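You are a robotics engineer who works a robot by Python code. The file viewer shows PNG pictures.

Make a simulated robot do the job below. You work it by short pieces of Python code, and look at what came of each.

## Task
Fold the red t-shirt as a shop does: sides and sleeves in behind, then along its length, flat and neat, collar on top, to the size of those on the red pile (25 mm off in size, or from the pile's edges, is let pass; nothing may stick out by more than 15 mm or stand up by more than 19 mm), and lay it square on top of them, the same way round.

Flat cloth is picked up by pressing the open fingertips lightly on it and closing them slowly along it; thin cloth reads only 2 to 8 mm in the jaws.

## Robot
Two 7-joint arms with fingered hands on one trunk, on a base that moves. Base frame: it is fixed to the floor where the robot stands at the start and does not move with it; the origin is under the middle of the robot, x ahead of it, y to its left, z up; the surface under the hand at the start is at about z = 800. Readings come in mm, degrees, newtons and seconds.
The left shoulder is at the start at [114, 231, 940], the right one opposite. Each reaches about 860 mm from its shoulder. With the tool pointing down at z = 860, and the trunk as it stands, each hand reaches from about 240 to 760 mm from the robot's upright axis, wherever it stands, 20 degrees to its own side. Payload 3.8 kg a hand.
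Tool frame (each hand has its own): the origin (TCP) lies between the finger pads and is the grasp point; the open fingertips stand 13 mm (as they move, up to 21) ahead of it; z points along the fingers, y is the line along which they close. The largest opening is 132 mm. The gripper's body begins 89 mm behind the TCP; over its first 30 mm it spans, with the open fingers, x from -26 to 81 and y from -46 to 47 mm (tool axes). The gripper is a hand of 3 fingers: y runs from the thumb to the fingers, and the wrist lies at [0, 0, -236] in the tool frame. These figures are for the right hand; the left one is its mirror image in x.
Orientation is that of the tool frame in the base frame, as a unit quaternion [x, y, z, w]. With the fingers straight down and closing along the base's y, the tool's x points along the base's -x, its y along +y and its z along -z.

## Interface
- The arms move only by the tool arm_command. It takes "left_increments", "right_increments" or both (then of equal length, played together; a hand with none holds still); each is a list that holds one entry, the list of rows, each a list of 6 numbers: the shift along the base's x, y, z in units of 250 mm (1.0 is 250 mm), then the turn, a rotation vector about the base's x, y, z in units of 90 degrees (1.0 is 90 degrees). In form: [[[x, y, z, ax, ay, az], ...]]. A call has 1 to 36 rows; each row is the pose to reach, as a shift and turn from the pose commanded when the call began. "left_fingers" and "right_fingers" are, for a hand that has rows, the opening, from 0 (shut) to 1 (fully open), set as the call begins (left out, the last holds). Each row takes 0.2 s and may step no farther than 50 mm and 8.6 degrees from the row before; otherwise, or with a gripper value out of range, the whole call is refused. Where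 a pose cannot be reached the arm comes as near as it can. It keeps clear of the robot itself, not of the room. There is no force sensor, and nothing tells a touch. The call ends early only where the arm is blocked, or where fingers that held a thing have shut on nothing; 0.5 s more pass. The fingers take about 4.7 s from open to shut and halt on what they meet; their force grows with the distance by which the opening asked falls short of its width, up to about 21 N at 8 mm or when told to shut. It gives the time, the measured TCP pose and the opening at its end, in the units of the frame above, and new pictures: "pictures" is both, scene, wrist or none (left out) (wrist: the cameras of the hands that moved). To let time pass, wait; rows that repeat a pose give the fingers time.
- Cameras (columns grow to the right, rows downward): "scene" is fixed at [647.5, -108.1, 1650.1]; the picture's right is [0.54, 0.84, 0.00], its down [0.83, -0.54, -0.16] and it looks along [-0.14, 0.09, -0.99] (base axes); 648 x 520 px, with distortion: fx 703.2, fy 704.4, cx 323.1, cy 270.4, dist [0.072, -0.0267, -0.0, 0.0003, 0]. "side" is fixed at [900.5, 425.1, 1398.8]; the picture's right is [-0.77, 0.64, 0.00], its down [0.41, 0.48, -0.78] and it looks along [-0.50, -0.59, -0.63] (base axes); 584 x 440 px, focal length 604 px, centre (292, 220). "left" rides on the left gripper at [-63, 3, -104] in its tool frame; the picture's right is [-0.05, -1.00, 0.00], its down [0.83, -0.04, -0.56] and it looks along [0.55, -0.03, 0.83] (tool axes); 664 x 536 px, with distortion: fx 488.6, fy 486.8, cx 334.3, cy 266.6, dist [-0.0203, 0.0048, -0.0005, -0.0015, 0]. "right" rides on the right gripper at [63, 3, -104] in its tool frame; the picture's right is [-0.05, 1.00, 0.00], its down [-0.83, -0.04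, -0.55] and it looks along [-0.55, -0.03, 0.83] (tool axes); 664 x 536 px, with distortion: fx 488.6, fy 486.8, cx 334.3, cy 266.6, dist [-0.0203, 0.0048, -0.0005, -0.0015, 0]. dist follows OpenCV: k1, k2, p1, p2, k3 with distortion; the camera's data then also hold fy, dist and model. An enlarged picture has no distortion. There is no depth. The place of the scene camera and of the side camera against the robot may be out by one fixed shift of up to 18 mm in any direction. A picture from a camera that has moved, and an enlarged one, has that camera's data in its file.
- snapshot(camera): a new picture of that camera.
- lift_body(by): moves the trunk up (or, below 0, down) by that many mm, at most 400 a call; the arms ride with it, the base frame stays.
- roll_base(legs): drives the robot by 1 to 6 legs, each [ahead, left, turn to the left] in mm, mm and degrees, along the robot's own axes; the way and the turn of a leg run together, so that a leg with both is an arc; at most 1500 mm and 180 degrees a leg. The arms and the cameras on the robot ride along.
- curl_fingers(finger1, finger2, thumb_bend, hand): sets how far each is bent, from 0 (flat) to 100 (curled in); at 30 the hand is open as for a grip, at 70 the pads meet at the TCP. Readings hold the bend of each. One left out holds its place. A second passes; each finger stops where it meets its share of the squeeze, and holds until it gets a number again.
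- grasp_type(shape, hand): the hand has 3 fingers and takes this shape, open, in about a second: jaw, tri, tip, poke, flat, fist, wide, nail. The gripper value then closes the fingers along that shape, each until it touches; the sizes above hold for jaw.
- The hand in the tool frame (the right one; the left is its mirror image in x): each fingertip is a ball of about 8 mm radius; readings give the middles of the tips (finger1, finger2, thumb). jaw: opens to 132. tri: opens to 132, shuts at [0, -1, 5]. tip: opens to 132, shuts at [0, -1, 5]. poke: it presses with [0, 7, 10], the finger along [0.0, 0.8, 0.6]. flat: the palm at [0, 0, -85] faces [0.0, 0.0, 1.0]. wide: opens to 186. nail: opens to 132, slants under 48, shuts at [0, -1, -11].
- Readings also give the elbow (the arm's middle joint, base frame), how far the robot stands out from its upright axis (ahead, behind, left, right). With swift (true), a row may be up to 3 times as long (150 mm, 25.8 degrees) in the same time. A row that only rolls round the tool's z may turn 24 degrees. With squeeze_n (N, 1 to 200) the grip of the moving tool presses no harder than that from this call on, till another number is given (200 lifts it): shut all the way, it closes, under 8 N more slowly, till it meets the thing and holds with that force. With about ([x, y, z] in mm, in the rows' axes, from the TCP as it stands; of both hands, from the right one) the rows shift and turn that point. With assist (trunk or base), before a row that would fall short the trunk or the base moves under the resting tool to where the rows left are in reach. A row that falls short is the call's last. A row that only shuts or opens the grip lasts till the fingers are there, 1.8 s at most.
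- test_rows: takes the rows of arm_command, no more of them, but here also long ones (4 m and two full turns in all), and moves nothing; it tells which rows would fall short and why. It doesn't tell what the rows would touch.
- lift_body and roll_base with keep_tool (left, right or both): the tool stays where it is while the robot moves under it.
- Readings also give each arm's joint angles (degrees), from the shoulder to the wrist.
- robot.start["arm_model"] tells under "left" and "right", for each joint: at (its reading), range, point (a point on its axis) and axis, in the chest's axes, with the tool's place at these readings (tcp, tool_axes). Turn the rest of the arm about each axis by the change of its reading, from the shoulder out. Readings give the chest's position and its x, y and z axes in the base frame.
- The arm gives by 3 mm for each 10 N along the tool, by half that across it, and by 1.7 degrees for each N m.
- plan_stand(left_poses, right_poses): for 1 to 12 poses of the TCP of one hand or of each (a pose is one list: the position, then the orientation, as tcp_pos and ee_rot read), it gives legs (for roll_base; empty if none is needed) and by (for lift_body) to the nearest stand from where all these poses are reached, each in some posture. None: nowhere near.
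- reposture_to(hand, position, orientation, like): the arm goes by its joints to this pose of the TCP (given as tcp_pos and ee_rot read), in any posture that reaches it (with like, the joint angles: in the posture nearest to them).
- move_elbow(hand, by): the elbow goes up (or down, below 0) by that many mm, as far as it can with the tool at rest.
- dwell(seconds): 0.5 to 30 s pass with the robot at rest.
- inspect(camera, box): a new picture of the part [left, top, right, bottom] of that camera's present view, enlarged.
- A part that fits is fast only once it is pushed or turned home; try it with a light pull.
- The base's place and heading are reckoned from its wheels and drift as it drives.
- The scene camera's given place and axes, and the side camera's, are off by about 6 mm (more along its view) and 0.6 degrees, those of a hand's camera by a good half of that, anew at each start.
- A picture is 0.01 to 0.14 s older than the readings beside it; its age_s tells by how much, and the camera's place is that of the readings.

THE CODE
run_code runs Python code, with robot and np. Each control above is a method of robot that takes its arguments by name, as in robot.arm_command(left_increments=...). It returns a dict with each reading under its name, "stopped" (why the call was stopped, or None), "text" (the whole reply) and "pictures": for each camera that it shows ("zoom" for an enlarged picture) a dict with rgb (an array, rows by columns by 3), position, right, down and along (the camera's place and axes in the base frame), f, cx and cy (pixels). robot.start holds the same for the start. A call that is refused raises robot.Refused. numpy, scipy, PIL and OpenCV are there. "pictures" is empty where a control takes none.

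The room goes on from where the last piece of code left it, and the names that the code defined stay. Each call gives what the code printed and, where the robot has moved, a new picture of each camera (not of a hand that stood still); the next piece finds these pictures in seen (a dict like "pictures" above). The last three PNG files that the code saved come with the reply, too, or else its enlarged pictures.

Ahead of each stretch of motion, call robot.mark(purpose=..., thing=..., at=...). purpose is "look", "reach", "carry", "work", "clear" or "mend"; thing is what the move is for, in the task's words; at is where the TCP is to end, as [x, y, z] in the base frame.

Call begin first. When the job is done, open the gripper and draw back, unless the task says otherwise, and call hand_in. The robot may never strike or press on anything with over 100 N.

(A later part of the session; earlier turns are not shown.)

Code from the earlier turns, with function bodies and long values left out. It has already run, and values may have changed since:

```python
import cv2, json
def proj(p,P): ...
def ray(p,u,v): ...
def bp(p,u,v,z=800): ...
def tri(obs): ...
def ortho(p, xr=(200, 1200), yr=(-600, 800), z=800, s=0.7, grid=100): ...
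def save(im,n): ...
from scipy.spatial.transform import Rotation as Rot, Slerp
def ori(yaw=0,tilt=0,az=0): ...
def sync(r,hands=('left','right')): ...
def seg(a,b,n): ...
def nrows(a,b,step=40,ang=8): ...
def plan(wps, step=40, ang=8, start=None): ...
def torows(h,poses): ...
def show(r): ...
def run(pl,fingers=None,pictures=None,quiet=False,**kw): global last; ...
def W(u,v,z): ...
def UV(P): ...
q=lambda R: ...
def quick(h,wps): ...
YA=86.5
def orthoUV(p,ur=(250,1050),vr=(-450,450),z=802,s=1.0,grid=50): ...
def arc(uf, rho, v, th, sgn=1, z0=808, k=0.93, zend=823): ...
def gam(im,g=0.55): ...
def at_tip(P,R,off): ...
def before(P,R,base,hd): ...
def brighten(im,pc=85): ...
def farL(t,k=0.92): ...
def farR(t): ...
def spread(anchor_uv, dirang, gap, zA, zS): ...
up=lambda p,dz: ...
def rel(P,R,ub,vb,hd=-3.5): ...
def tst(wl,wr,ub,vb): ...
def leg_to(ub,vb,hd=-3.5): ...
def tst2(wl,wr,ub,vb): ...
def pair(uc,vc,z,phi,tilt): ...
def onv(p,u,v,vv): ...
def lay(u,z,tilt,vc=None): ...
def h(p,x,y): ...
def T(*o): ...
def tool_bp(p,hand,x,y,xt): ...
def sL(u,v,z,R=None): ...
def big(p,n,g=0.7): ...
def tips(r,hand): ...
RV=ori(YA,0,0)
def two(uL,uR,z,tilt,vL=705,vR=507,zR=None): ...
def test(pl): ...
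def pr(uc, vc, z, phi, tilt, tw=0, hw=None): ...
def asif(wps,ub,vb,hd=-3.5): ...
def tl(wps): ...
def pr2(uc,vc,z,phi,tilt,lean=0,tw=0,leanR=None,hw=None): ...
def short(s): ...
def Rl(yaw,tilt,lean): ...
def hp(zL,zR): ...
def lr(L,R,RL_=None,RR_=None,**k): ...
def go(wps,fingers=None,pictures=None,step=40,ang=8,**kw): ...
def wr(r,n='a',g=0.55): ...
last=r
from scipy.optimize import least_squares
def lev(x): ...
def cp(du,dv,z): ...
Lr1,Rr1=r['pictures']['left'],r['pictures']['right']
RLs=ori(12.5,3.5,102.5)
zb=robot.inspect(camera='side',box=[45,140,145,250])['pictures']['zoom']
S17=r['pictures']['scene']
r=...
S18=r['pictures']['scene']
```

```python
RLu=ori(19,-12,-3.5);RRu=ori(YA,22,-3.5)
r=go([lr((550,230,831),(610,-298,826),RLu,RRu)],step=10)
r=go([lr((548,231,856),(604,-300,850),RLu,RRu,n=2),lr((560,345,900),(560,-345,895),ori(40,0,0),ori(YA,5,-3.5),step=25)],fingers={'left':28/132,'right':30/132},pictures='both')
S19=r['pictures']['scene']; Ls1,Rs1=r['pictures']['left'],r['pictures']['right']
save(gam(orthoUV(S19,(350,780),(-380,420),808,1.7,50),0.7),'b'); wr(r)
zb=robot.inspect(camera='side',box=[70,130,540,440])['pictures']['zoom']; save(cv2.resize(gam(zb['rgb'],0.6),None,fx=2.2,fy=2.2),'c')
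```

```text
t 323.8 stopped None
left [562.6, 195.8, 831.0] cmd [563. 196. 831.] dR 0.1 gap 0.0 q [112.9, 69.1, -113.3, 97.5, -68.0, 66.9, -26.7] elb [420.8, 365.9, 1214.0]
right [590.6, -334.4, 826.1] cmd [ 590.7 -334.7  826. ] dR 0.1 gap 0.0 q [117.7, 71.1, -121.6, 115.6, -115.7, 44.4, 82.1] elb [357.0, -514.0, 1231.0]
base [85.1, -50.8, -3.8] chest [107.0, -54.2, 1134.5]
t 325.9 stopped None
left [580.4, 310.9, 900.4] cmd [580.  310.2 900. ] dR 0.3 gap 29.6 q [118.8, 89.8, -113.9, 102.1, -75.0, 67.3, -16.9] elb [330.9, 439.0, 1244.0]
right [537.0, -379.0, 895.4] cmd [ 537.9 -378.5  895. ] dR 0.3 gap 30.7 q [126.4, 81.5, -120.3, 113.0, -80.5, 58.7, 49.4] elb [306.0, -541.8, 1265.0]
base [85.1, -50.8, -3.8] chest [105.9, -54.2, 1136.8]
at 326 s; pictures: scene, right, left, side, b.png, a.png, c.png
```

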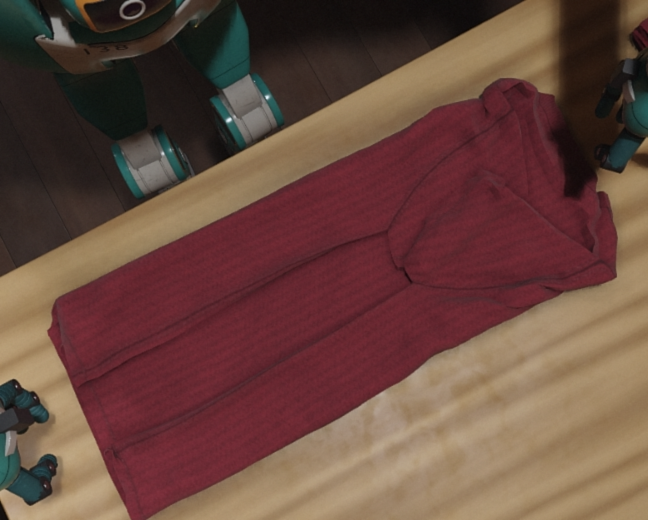

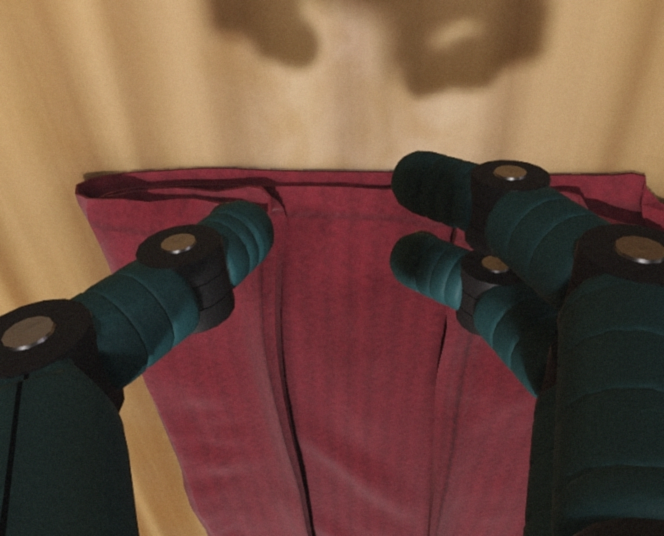

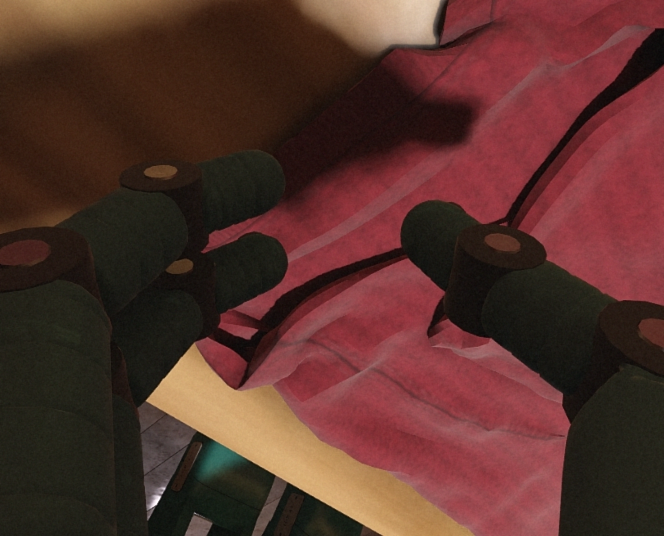

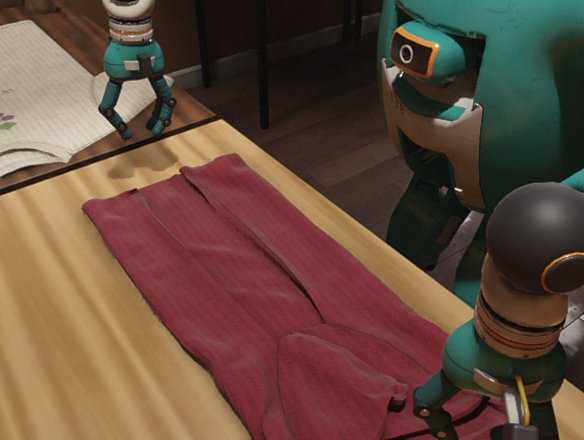

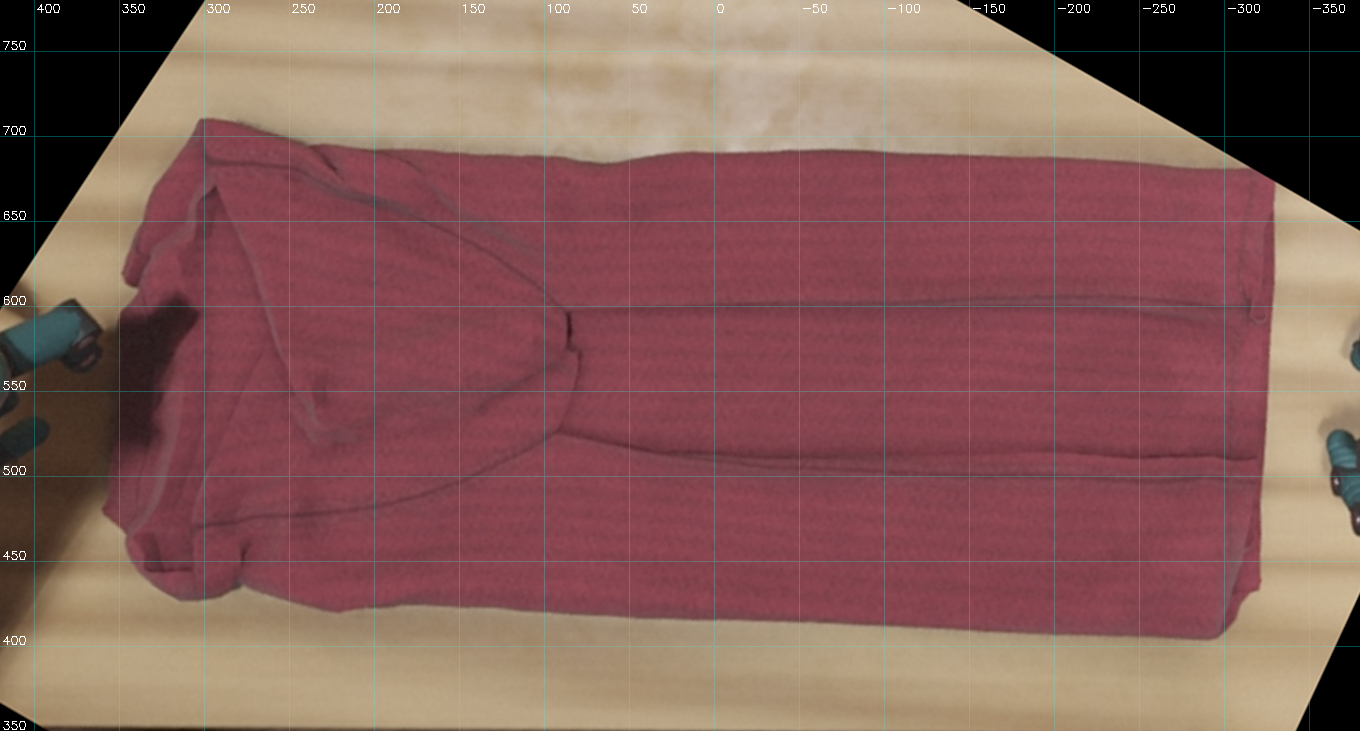

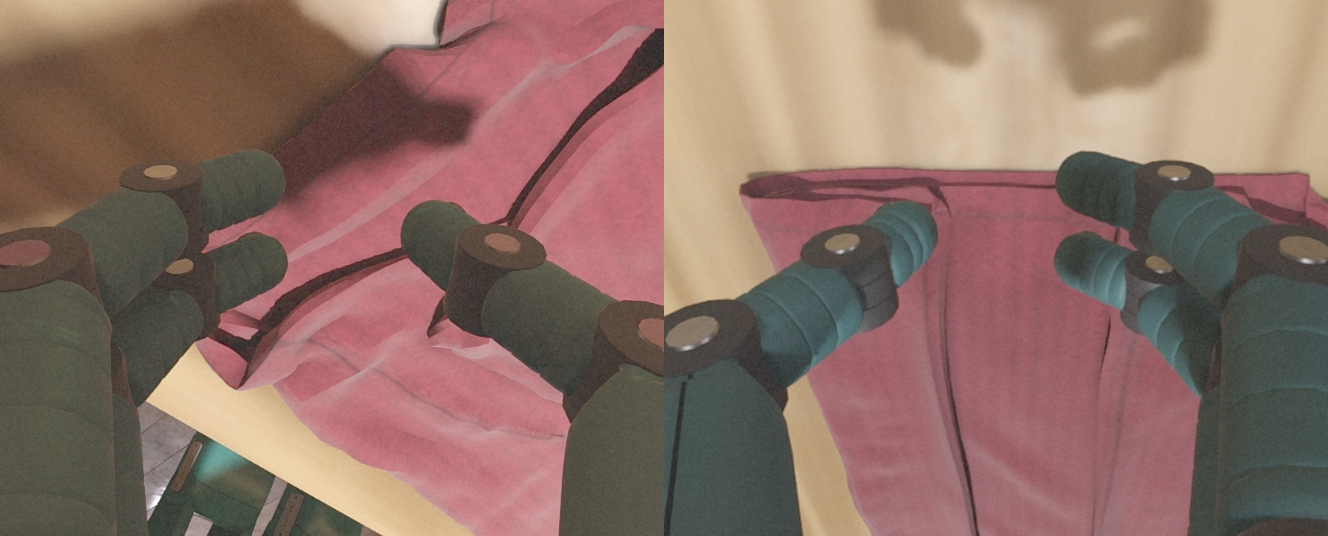

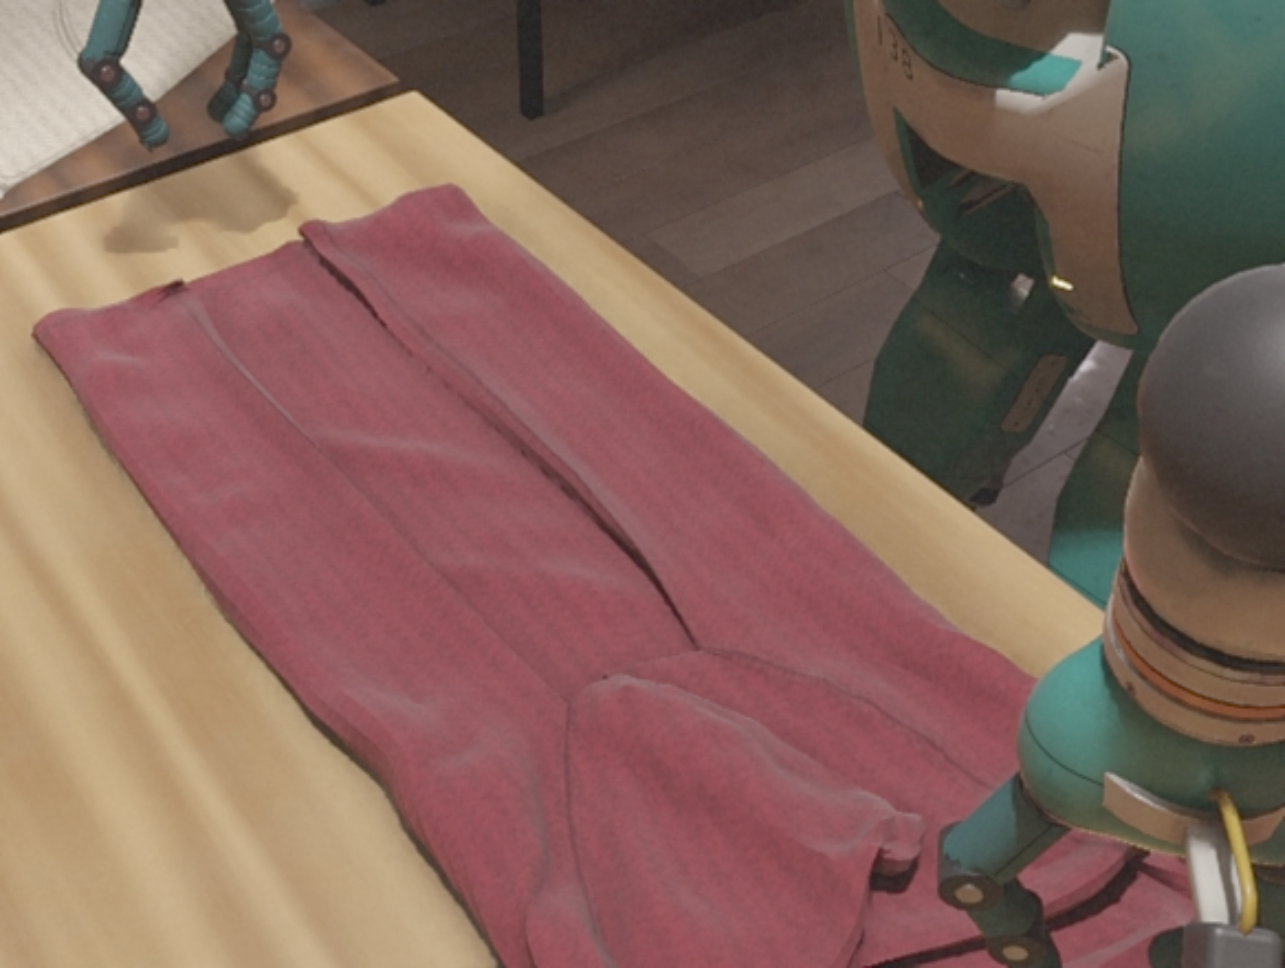

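```python
za=robot.inspect(camera='left',box=[170,240,420,440])['pictures']['zoom']
zb=robot.inspect(camera='left',box=[360,0,664,245])['pictures']['zoom']
save(np.hstack([gam(za['rgb'],0.6),gam(zb['rgb'],0.6)]),'a')
zc=robot.inspect(camera='scene',box=[450,60,640,310])['pictures']['zoom']
o=orthoUV(zc,(400,730),(170,380),810,3.6,20).astype(float)
g=o.mean(2); gb=cv2.GaussianBlur(g,(0,0),25); e=np.clip(128+5*(cv2.GaussianBlur(g,(0,0),1.2)-gb),0,255).astype(np.uint8)
save(np.hstack([gam(o.astype(np.uint8),0.6),np.dstack([e]*3)]),'b')
```

```text
at 326 s; pictures: a.png, b.png
```

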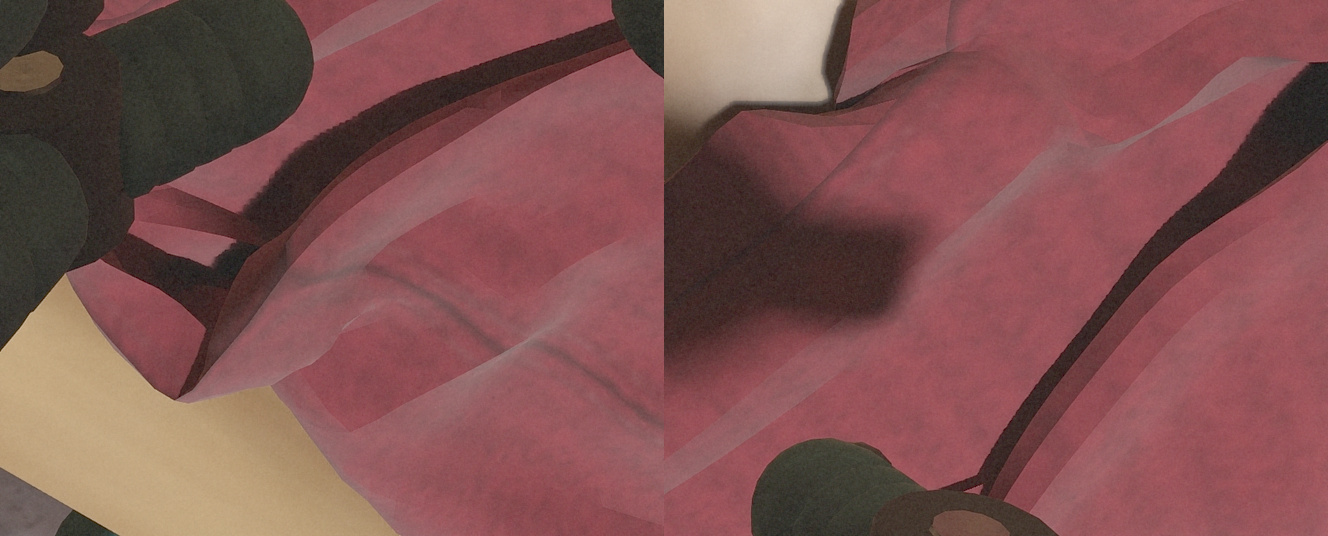

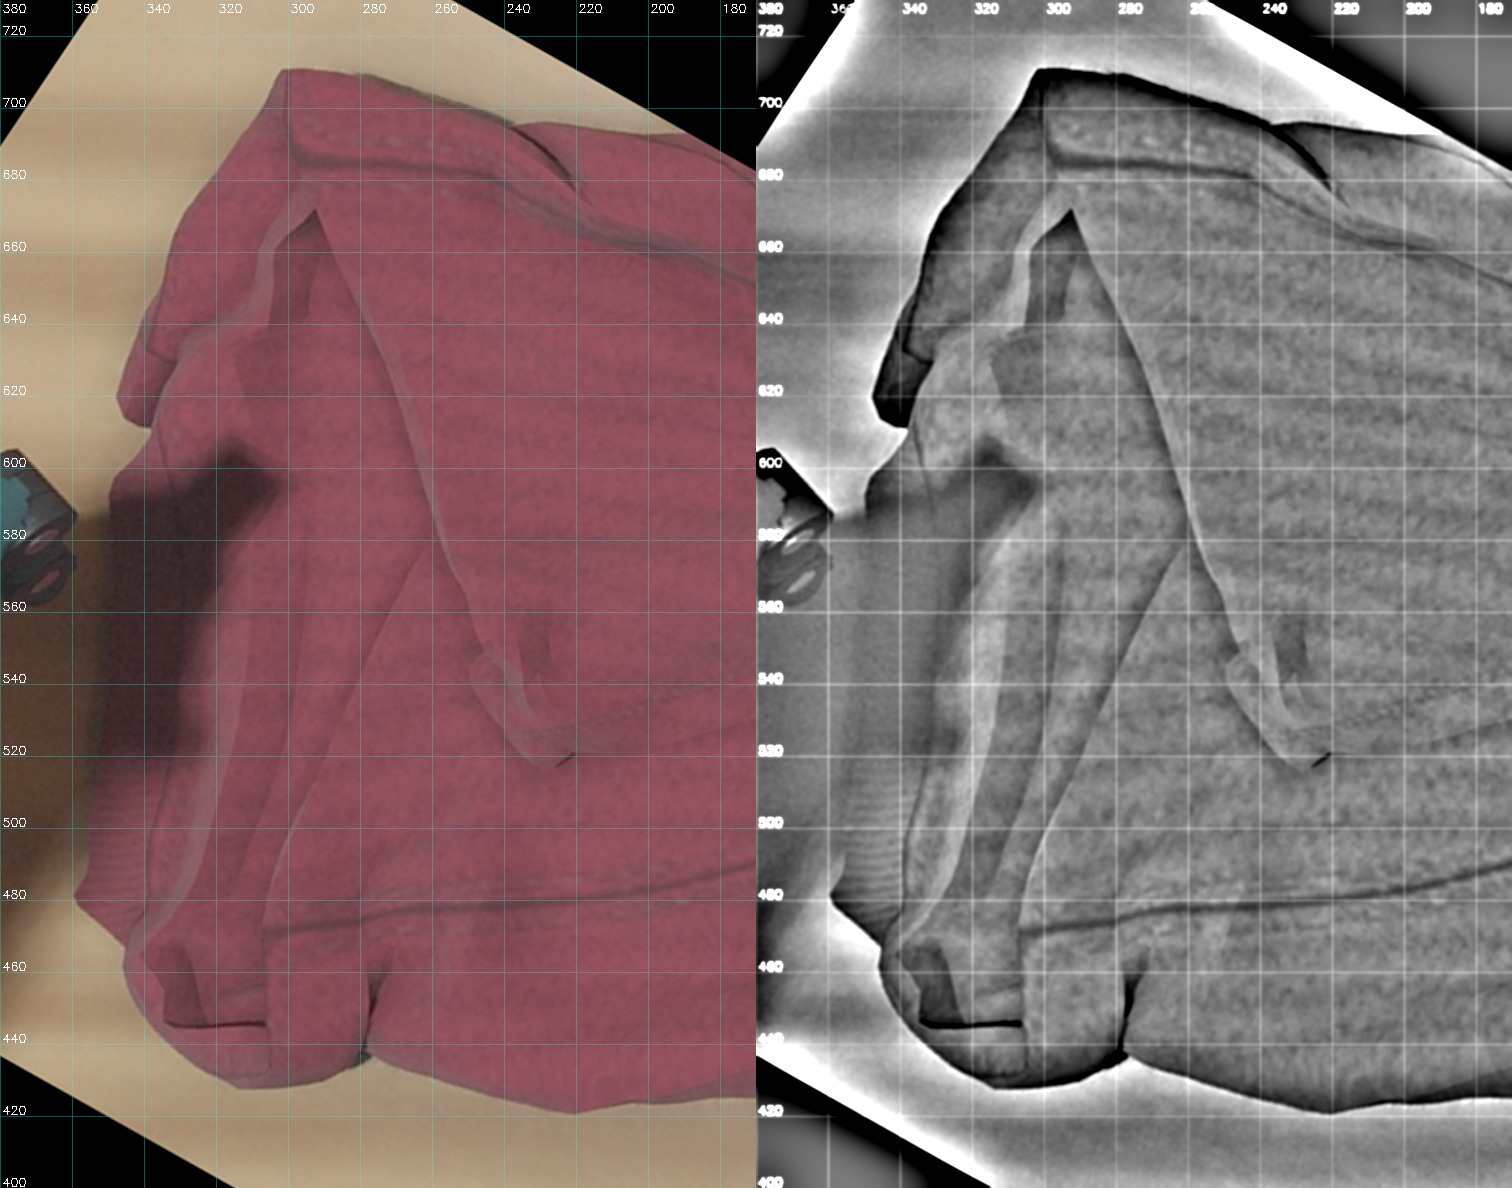

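```python
robot.mark(purpose='mend',thing='red t-shirt, shoulders pulled flat',at=[float(x) for x in W(455,345,822)])
tp=np.array(last['left_fingertips']); fm=(tp[0]+tp[1])/2
Ra1=ori(YA,14,-3.5)   # fingers (near side) low, thumb high
def fp(u,v,z): return at_tip(W(u,v,z),Ra1,fm)
print([UV(fp(446,316,814)[0]+Ra1.apply(t)) for t in tp])
r=go([{'left':fp(447,316,850),'right':(W(545,-292,840),RV)},{'left':fp(447,316,832),'right':(W(545,-292,826),RV),'n':2}],fingers={'right':118/132},step=14)
print(tips(r,'right'))
r=go([{'left':fp(447,316,814),'right':(W(545,-292,817),RV),'n':3}],pictures='wrist'); print(tips(r,'left'),tips(r,'right')); wr(r)
```

```text
[array([444.9, 328.8, 813.3]), array([447.1, 303.3, 814.7]), array([490. , 315. , 826.1])]
t 328.3 stopped None
left [486.1, 286.7, 842.6] cmd [486.3 286.6 842.7] dR 0.2 gap 29.6 q [110.8, 104.8, -117.5, 134.3, -110.8, 51.2, 58.4] elb [255.0, 478.8, 1225.9]
right [525.5, -324.9, 826.2] cmd [ 526.2 -324.7  826. ] dR 0.1 gap 118.0 q [119.9, 68.8, -121.7, 111.0, -81.6, 52.4, 58.3] elb [365.2, -502.0, 1241.1]
base [85.1, -50.8, -3.8] chest [106.0, -54.1, 1135.8]
[array([ 477.1, -303.9,  820.8]), array([ 477.4, -280.3,  820.6]), array([ 612.2, -292.1,  821.9])]
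t 329.4 stopped None
left [486.3, 286.5, 825.0] cmd [486.3 286.6 824.7] dR 0.3 gap 29.2 q [111.9, 102.1, -122.9, 133.0, -114.6, 47.8, 61.5] elb [268.2, 474.9, 1226.0]
right [526.0, -325.2, 818.4] cmd [ 526.2 -324.7  817. ] dR 0.3 gap 118.0 q [118.6, 67.9, -121.8, 110.2, -82.1, 51.6, 58.3] elb [368.1, -500.1, 1237.0]
base [85.1, -50.8, -3.8] chest [105.4, -54.0, 1136.9]
[array([448.1, 328. , 814.4]), array([448. , 303.1, 815. ]), array([490.9, 314.9, 826.5])] [array([ 477.7, -304.2,  813.2]), array([ 477.3, -280.2,  814.1]), array([ 612.8, -292.4,  813.9])]
at 330 s; pictures: scene, right, left, side, a.png
```

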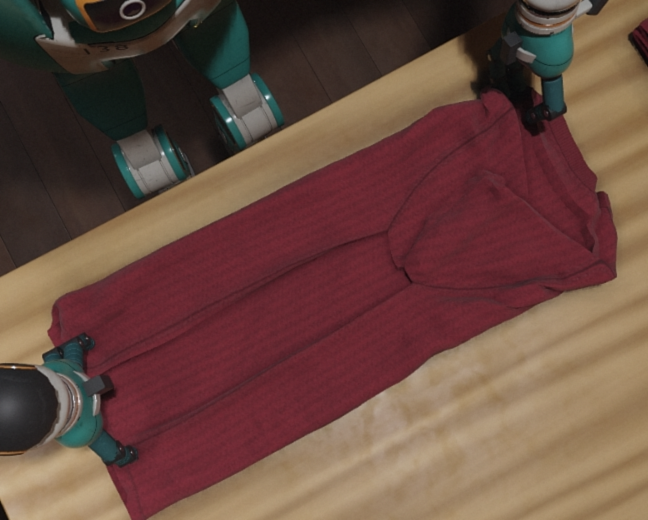

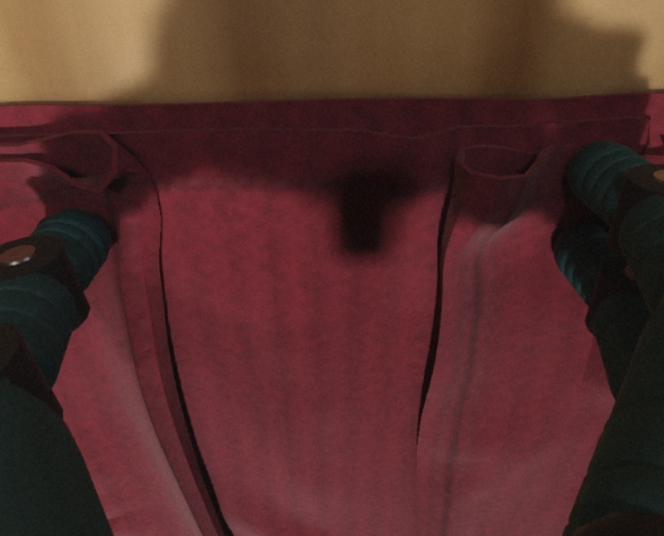

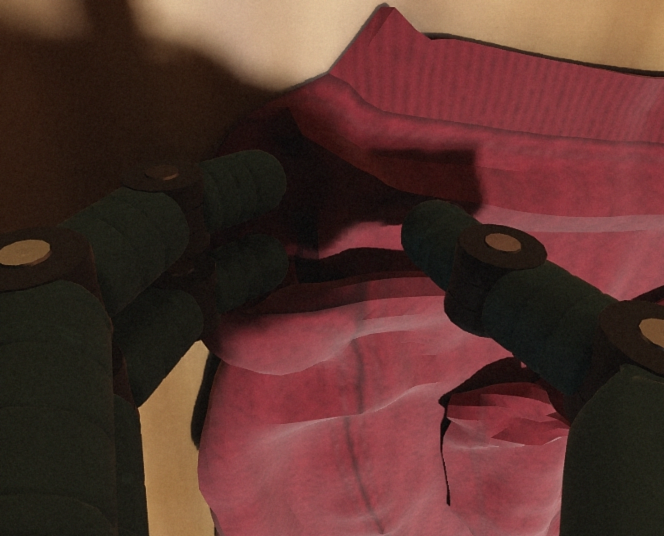

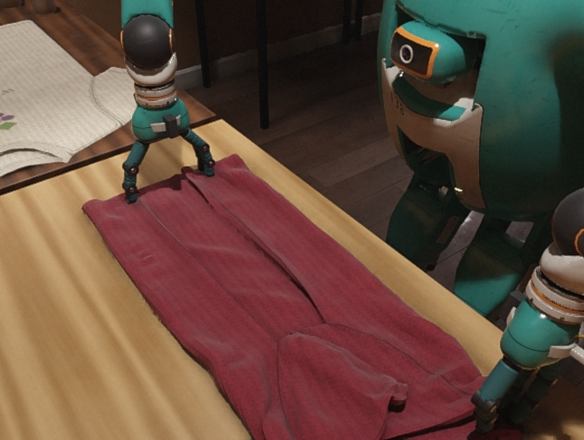

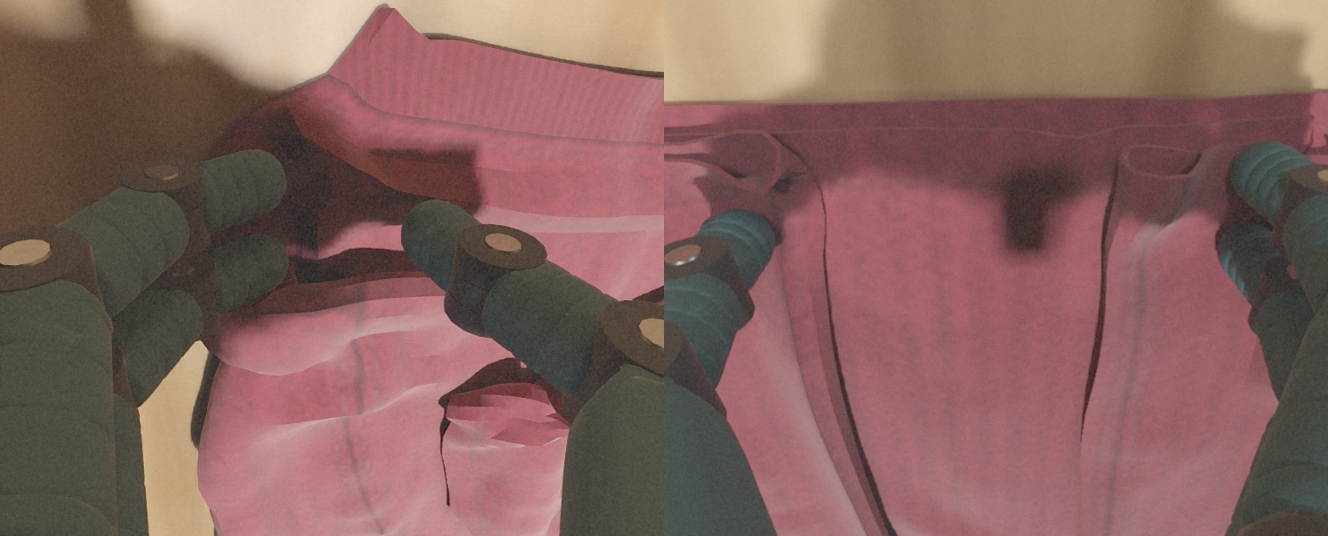

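```python
Rb1=ori(62,0,0)
r=go([{'left':fp(447,317,811.8),'n':1},{'left':fp(439,349,811.8),'n':4},{'left':fp(439,349,845),'n':2},{'left':(W(640,345,875),ori(70,0,0))}],pictures='both',step=35)
S20=r['pictures']['scene']; Lt1=r['pictures']['left']
zc=robot.inspect(camera='scene',box=[450,50,648,310])['pictures']['zoom']
save(np.hstack([gam(orthoUV(zc,(400,730),(200,400),810,3.2,20),0.55),gam(orthoUV(Lt1,(400,730),(200,400),810,3.2,20),0.55)]),'b')
```

```text
t 333.3 stopped None
left [659.5, 305.0, 875.6] cmd [659.9 305.3 875. ] dR 0.4 gap 29.6 q [112.1, 75.7, -110.7, 80.3, -68.6, 66.9, 4.1] elb [396.2, 393.9, 1219.0]
right [525.8, -324.8, 818.4] cmd [ 526.2 -324.7  817. ] dR 0.3 gap 117.7 q [118.9, 68.2, -121.7, 110.4, -82.0, 51.8, 58.2] elb [368.0, -501.0, 1235.9]
base [85.1, -50.8, -3.8] chest [106.1, -53.9, 1135.2]
at 333 s; pictures: scene, left, side, b.png
```

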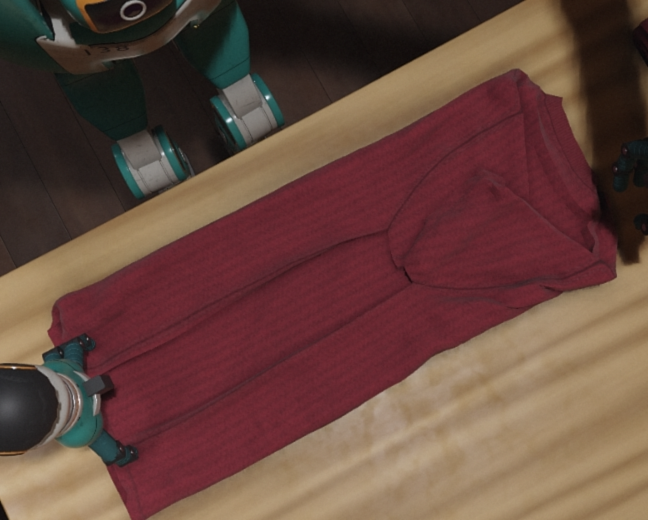

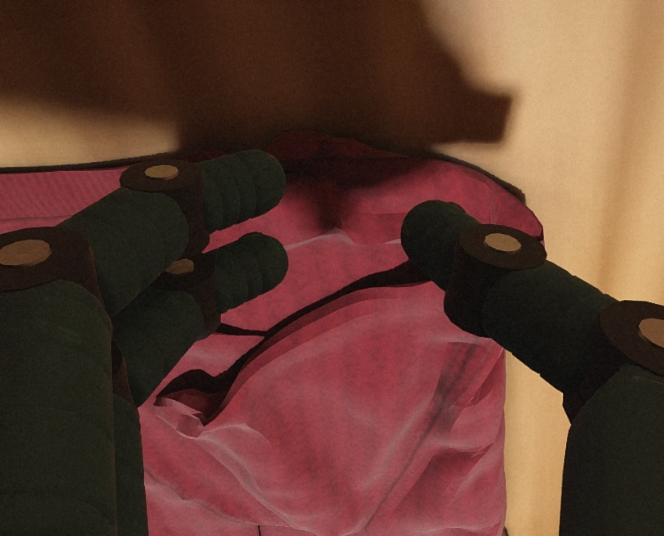

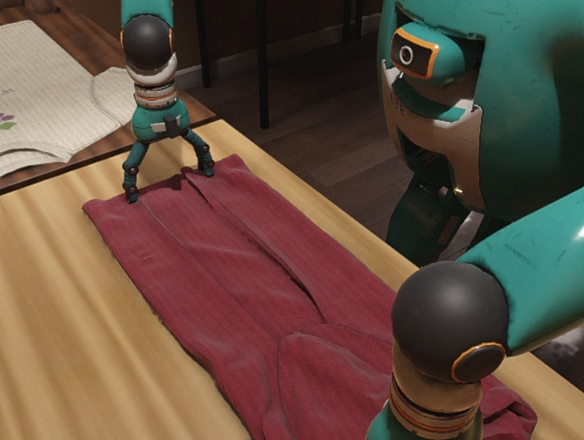

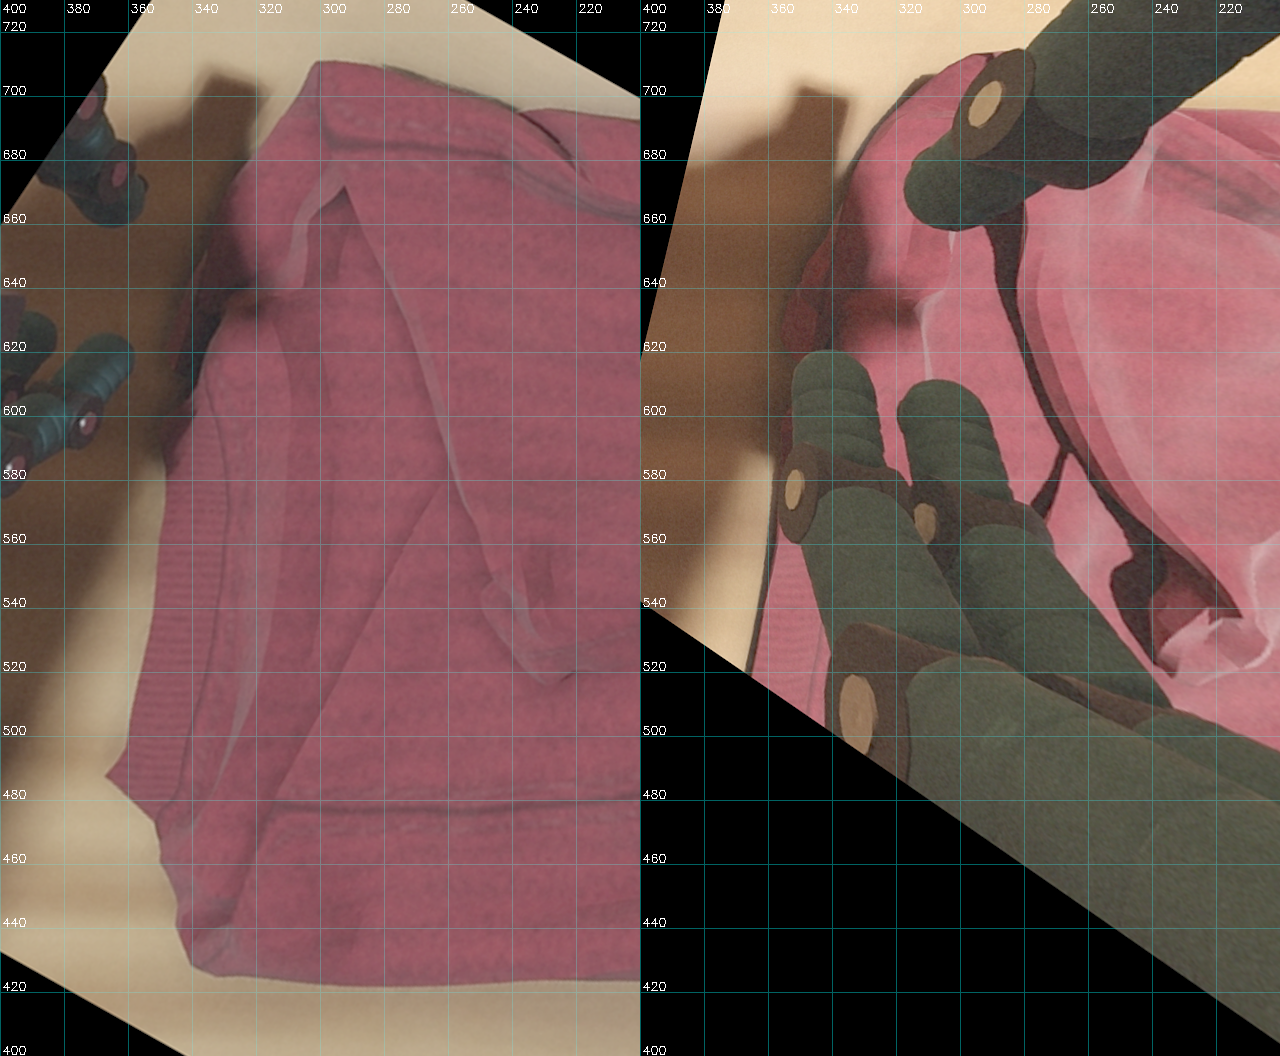

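```python
tp=np.array(last['left_fingertips'])
def Rfar(x): 
    R=ori(70,18,-110); return Rot.from_rotvec(Rot.from_euler('z',70,degrees=True).apply([1,0,0])*np.radians(x))*R
x=least_squares(lambda x:(Rfar(x[0]).apply(tp[2])-Rfar(x[0]).apply(tp[0]))[2]-2.5,[0.]).x; Rf2=Rfar(x[0])
def fq(u,v,z): return at_tip(W(u,v,z),Rf2,tp[0])
print(x,[UV(fq(648,333,809.5)[0]+Rf2.apply(t)) for t in tp])
r=go([{'left':fq(648,333,835)},{'left':fq(648,333,809),'n':3}],step=25); print(tips(r,'left'))
r=go([{'left':fq(662,359,809),'n':4},{'left':fq(662,359,845),'n':2},{'left':(W(520,262,872),ori(YA-25,0,0))}],pictures='both',step=35)
S21=r['pictures']['scene']; Lu1=r['pictures']['left']
zc=robot.inspect(camera='scene',box=[380,50,648,330])['pictures']['zoom']
save(np.hstack([gam(orthoUV(zc,(400,750),(60,400),812,2.2,20),0.55),gam(orthoUV(Lu1,(400,750),(60,400),820,2.2,20),0.55)]),'b')
```

```text
[3.45267427] [array([648. , 333. , 809.5]), array([641.9, 310.3, 817.6]), array([687.5, 308.7, 812. ])]
t 334.9 stopped None
left [684.8, 275.4, 817.7] cmd [684.6 275.7 816.6] dR 0.3 gap 29.6 q [97.0, 61.4, -101.6, 49.4, -48.6, 75.9, -17.4] elb [439.9, 350.2, 1142.1]
right [526.0, -325.1, 818.3] cmd [ 526.2 -324.7  817. ] dR 0.2 gap 117.3 q [118.9, 68.2, -121.7, 110.3, -82.0, 51.8, 58.3] elb [368.0, -501.0, 1235.9]
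base [85.1, -50.8, -3.8] chest [106.0, -54.1, 1135.2]
[array([647. , 332.2, 811.4]), array([642.1, 310.1, 818.1]), array([687.7, 308.4, 812.7])]
t 337.8 stopped None
left [534.6, 230.5, 871.8] cmd [535.  229.8 872. ] dR 0.3 gap 29.6 q [116.5, 85.9, -111.6, 117.0, -82.9, 63.7, 24.9] elb [350.8, 427.9, 1237.1]
right [526.2, -325.0, 818.0] cmd [ 526.2 -324.7  817. ] dR 0.2 gap 117.3 q [118.9, 68.1, -121.7, 110.3, -82.0, 51.7, 58.3] elb [368.0, -501.0, 1235.9]
base [85.1, -50.8, -3.8] chest [106.2, -54.0, 1135.3]
at 338 s; pictures: scene, left, side, b.png
```

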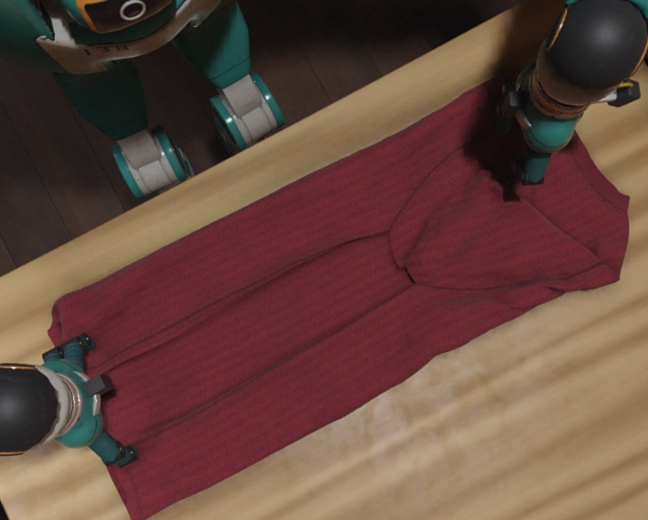

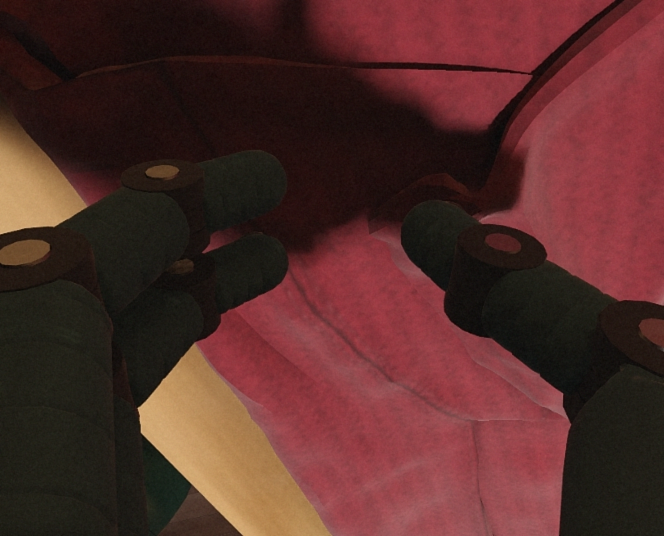

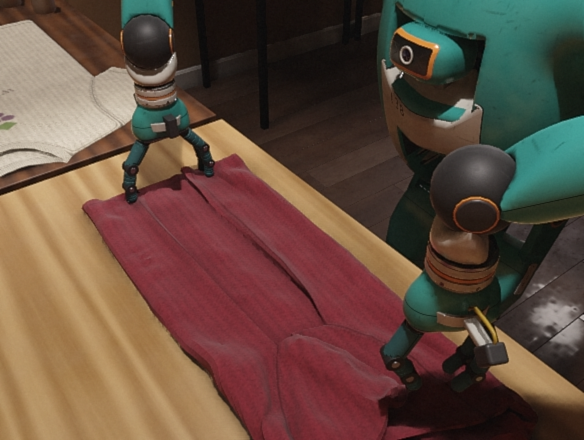

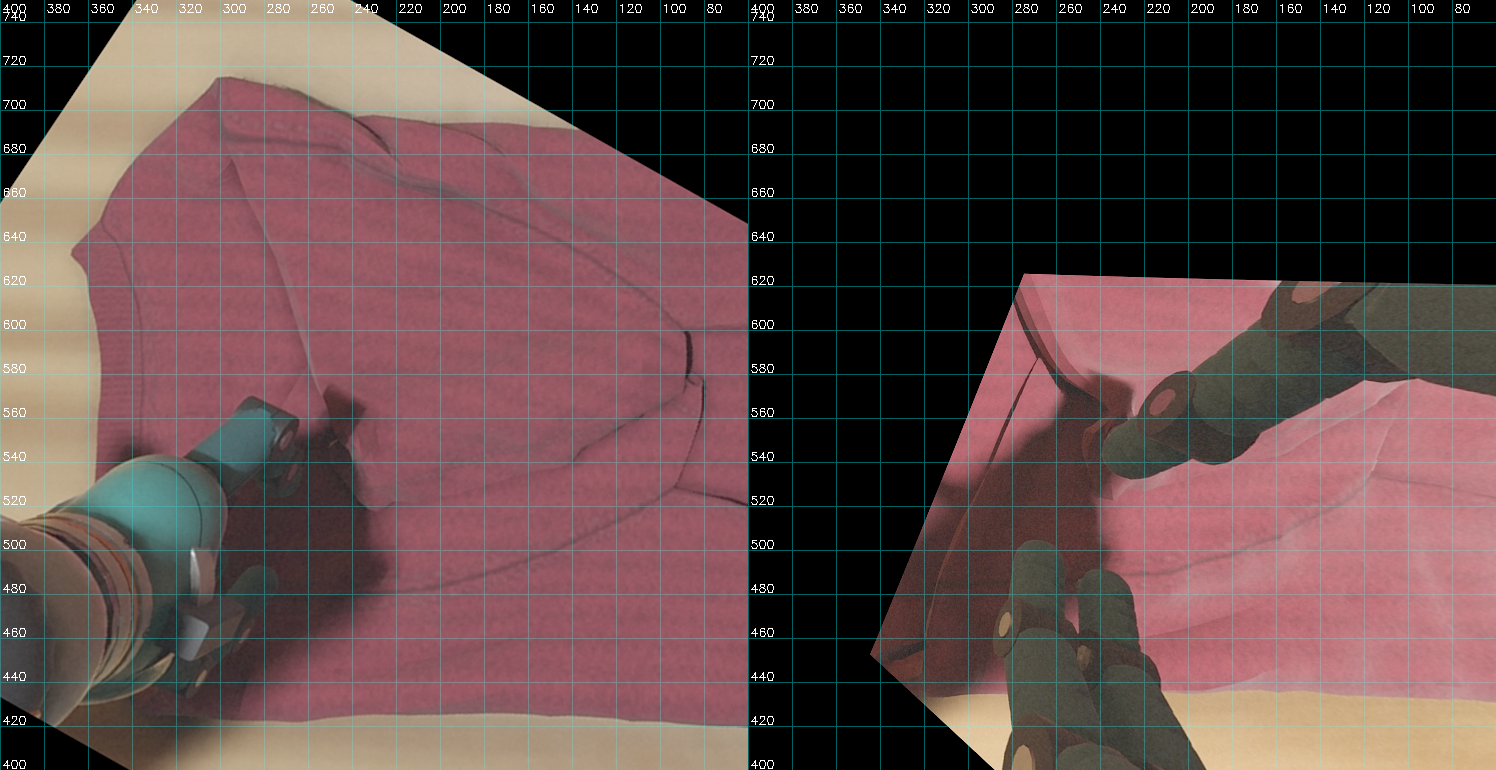

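```python
robot.mark(purpose='mend',thing='red t-shirt, far cuff laid flat',at=[float(x) for x in W(525,165,832)])
Rc2=ori(106,0,0)
r=go([lr((548,182,856),(545,-292,850),Rc2,RV)],pictures='both',step=25,ang=7,fingers={'left':30/132})
Lv1=r['pictures']['left']; print(tips(r,'left'))
save(gam(orthoUV(Lv1,(460,640),(70,260),815,5,20),0.5),'b')
zb=robot.inspect(camera='side',box=[255,300,445,440])['pictures']['zoom']; save(cv2.resize(gam(zb['rgb'],0.55),None,fx=1.8,fy=1.8),'c')
```

```text
t 339.7 stopped None
left [558.6, 147.8, 856.2] cmd [558.1 148.2 856. ] dR 0.3 gap 31.1 q [118.0, 70.3, -112.6, 111.6, -81.3, 60.0, 79.2] elb [414.0, 365.9, 1236.9]
right [525.9, -324.9, 850.6] cmd [ 526.2 -324.7  850. ] dR 0.0 gap 117.3 q [122.4, 70.8, -120.4, 112.1, -79.6, 55.5, 57.1] elb [355.0, -507.1, 1251.0]
base [85.1, -50.8, -3.8] chest [106.4, -54.3, 1135.2]
[array([522.5, 185. , 851.2]), array([531.3, 162.8, 851.6]), array([570.9, 190. , 852.1])]
at 340 s; pictures: scene, right, left, side, b.png, c.png
```

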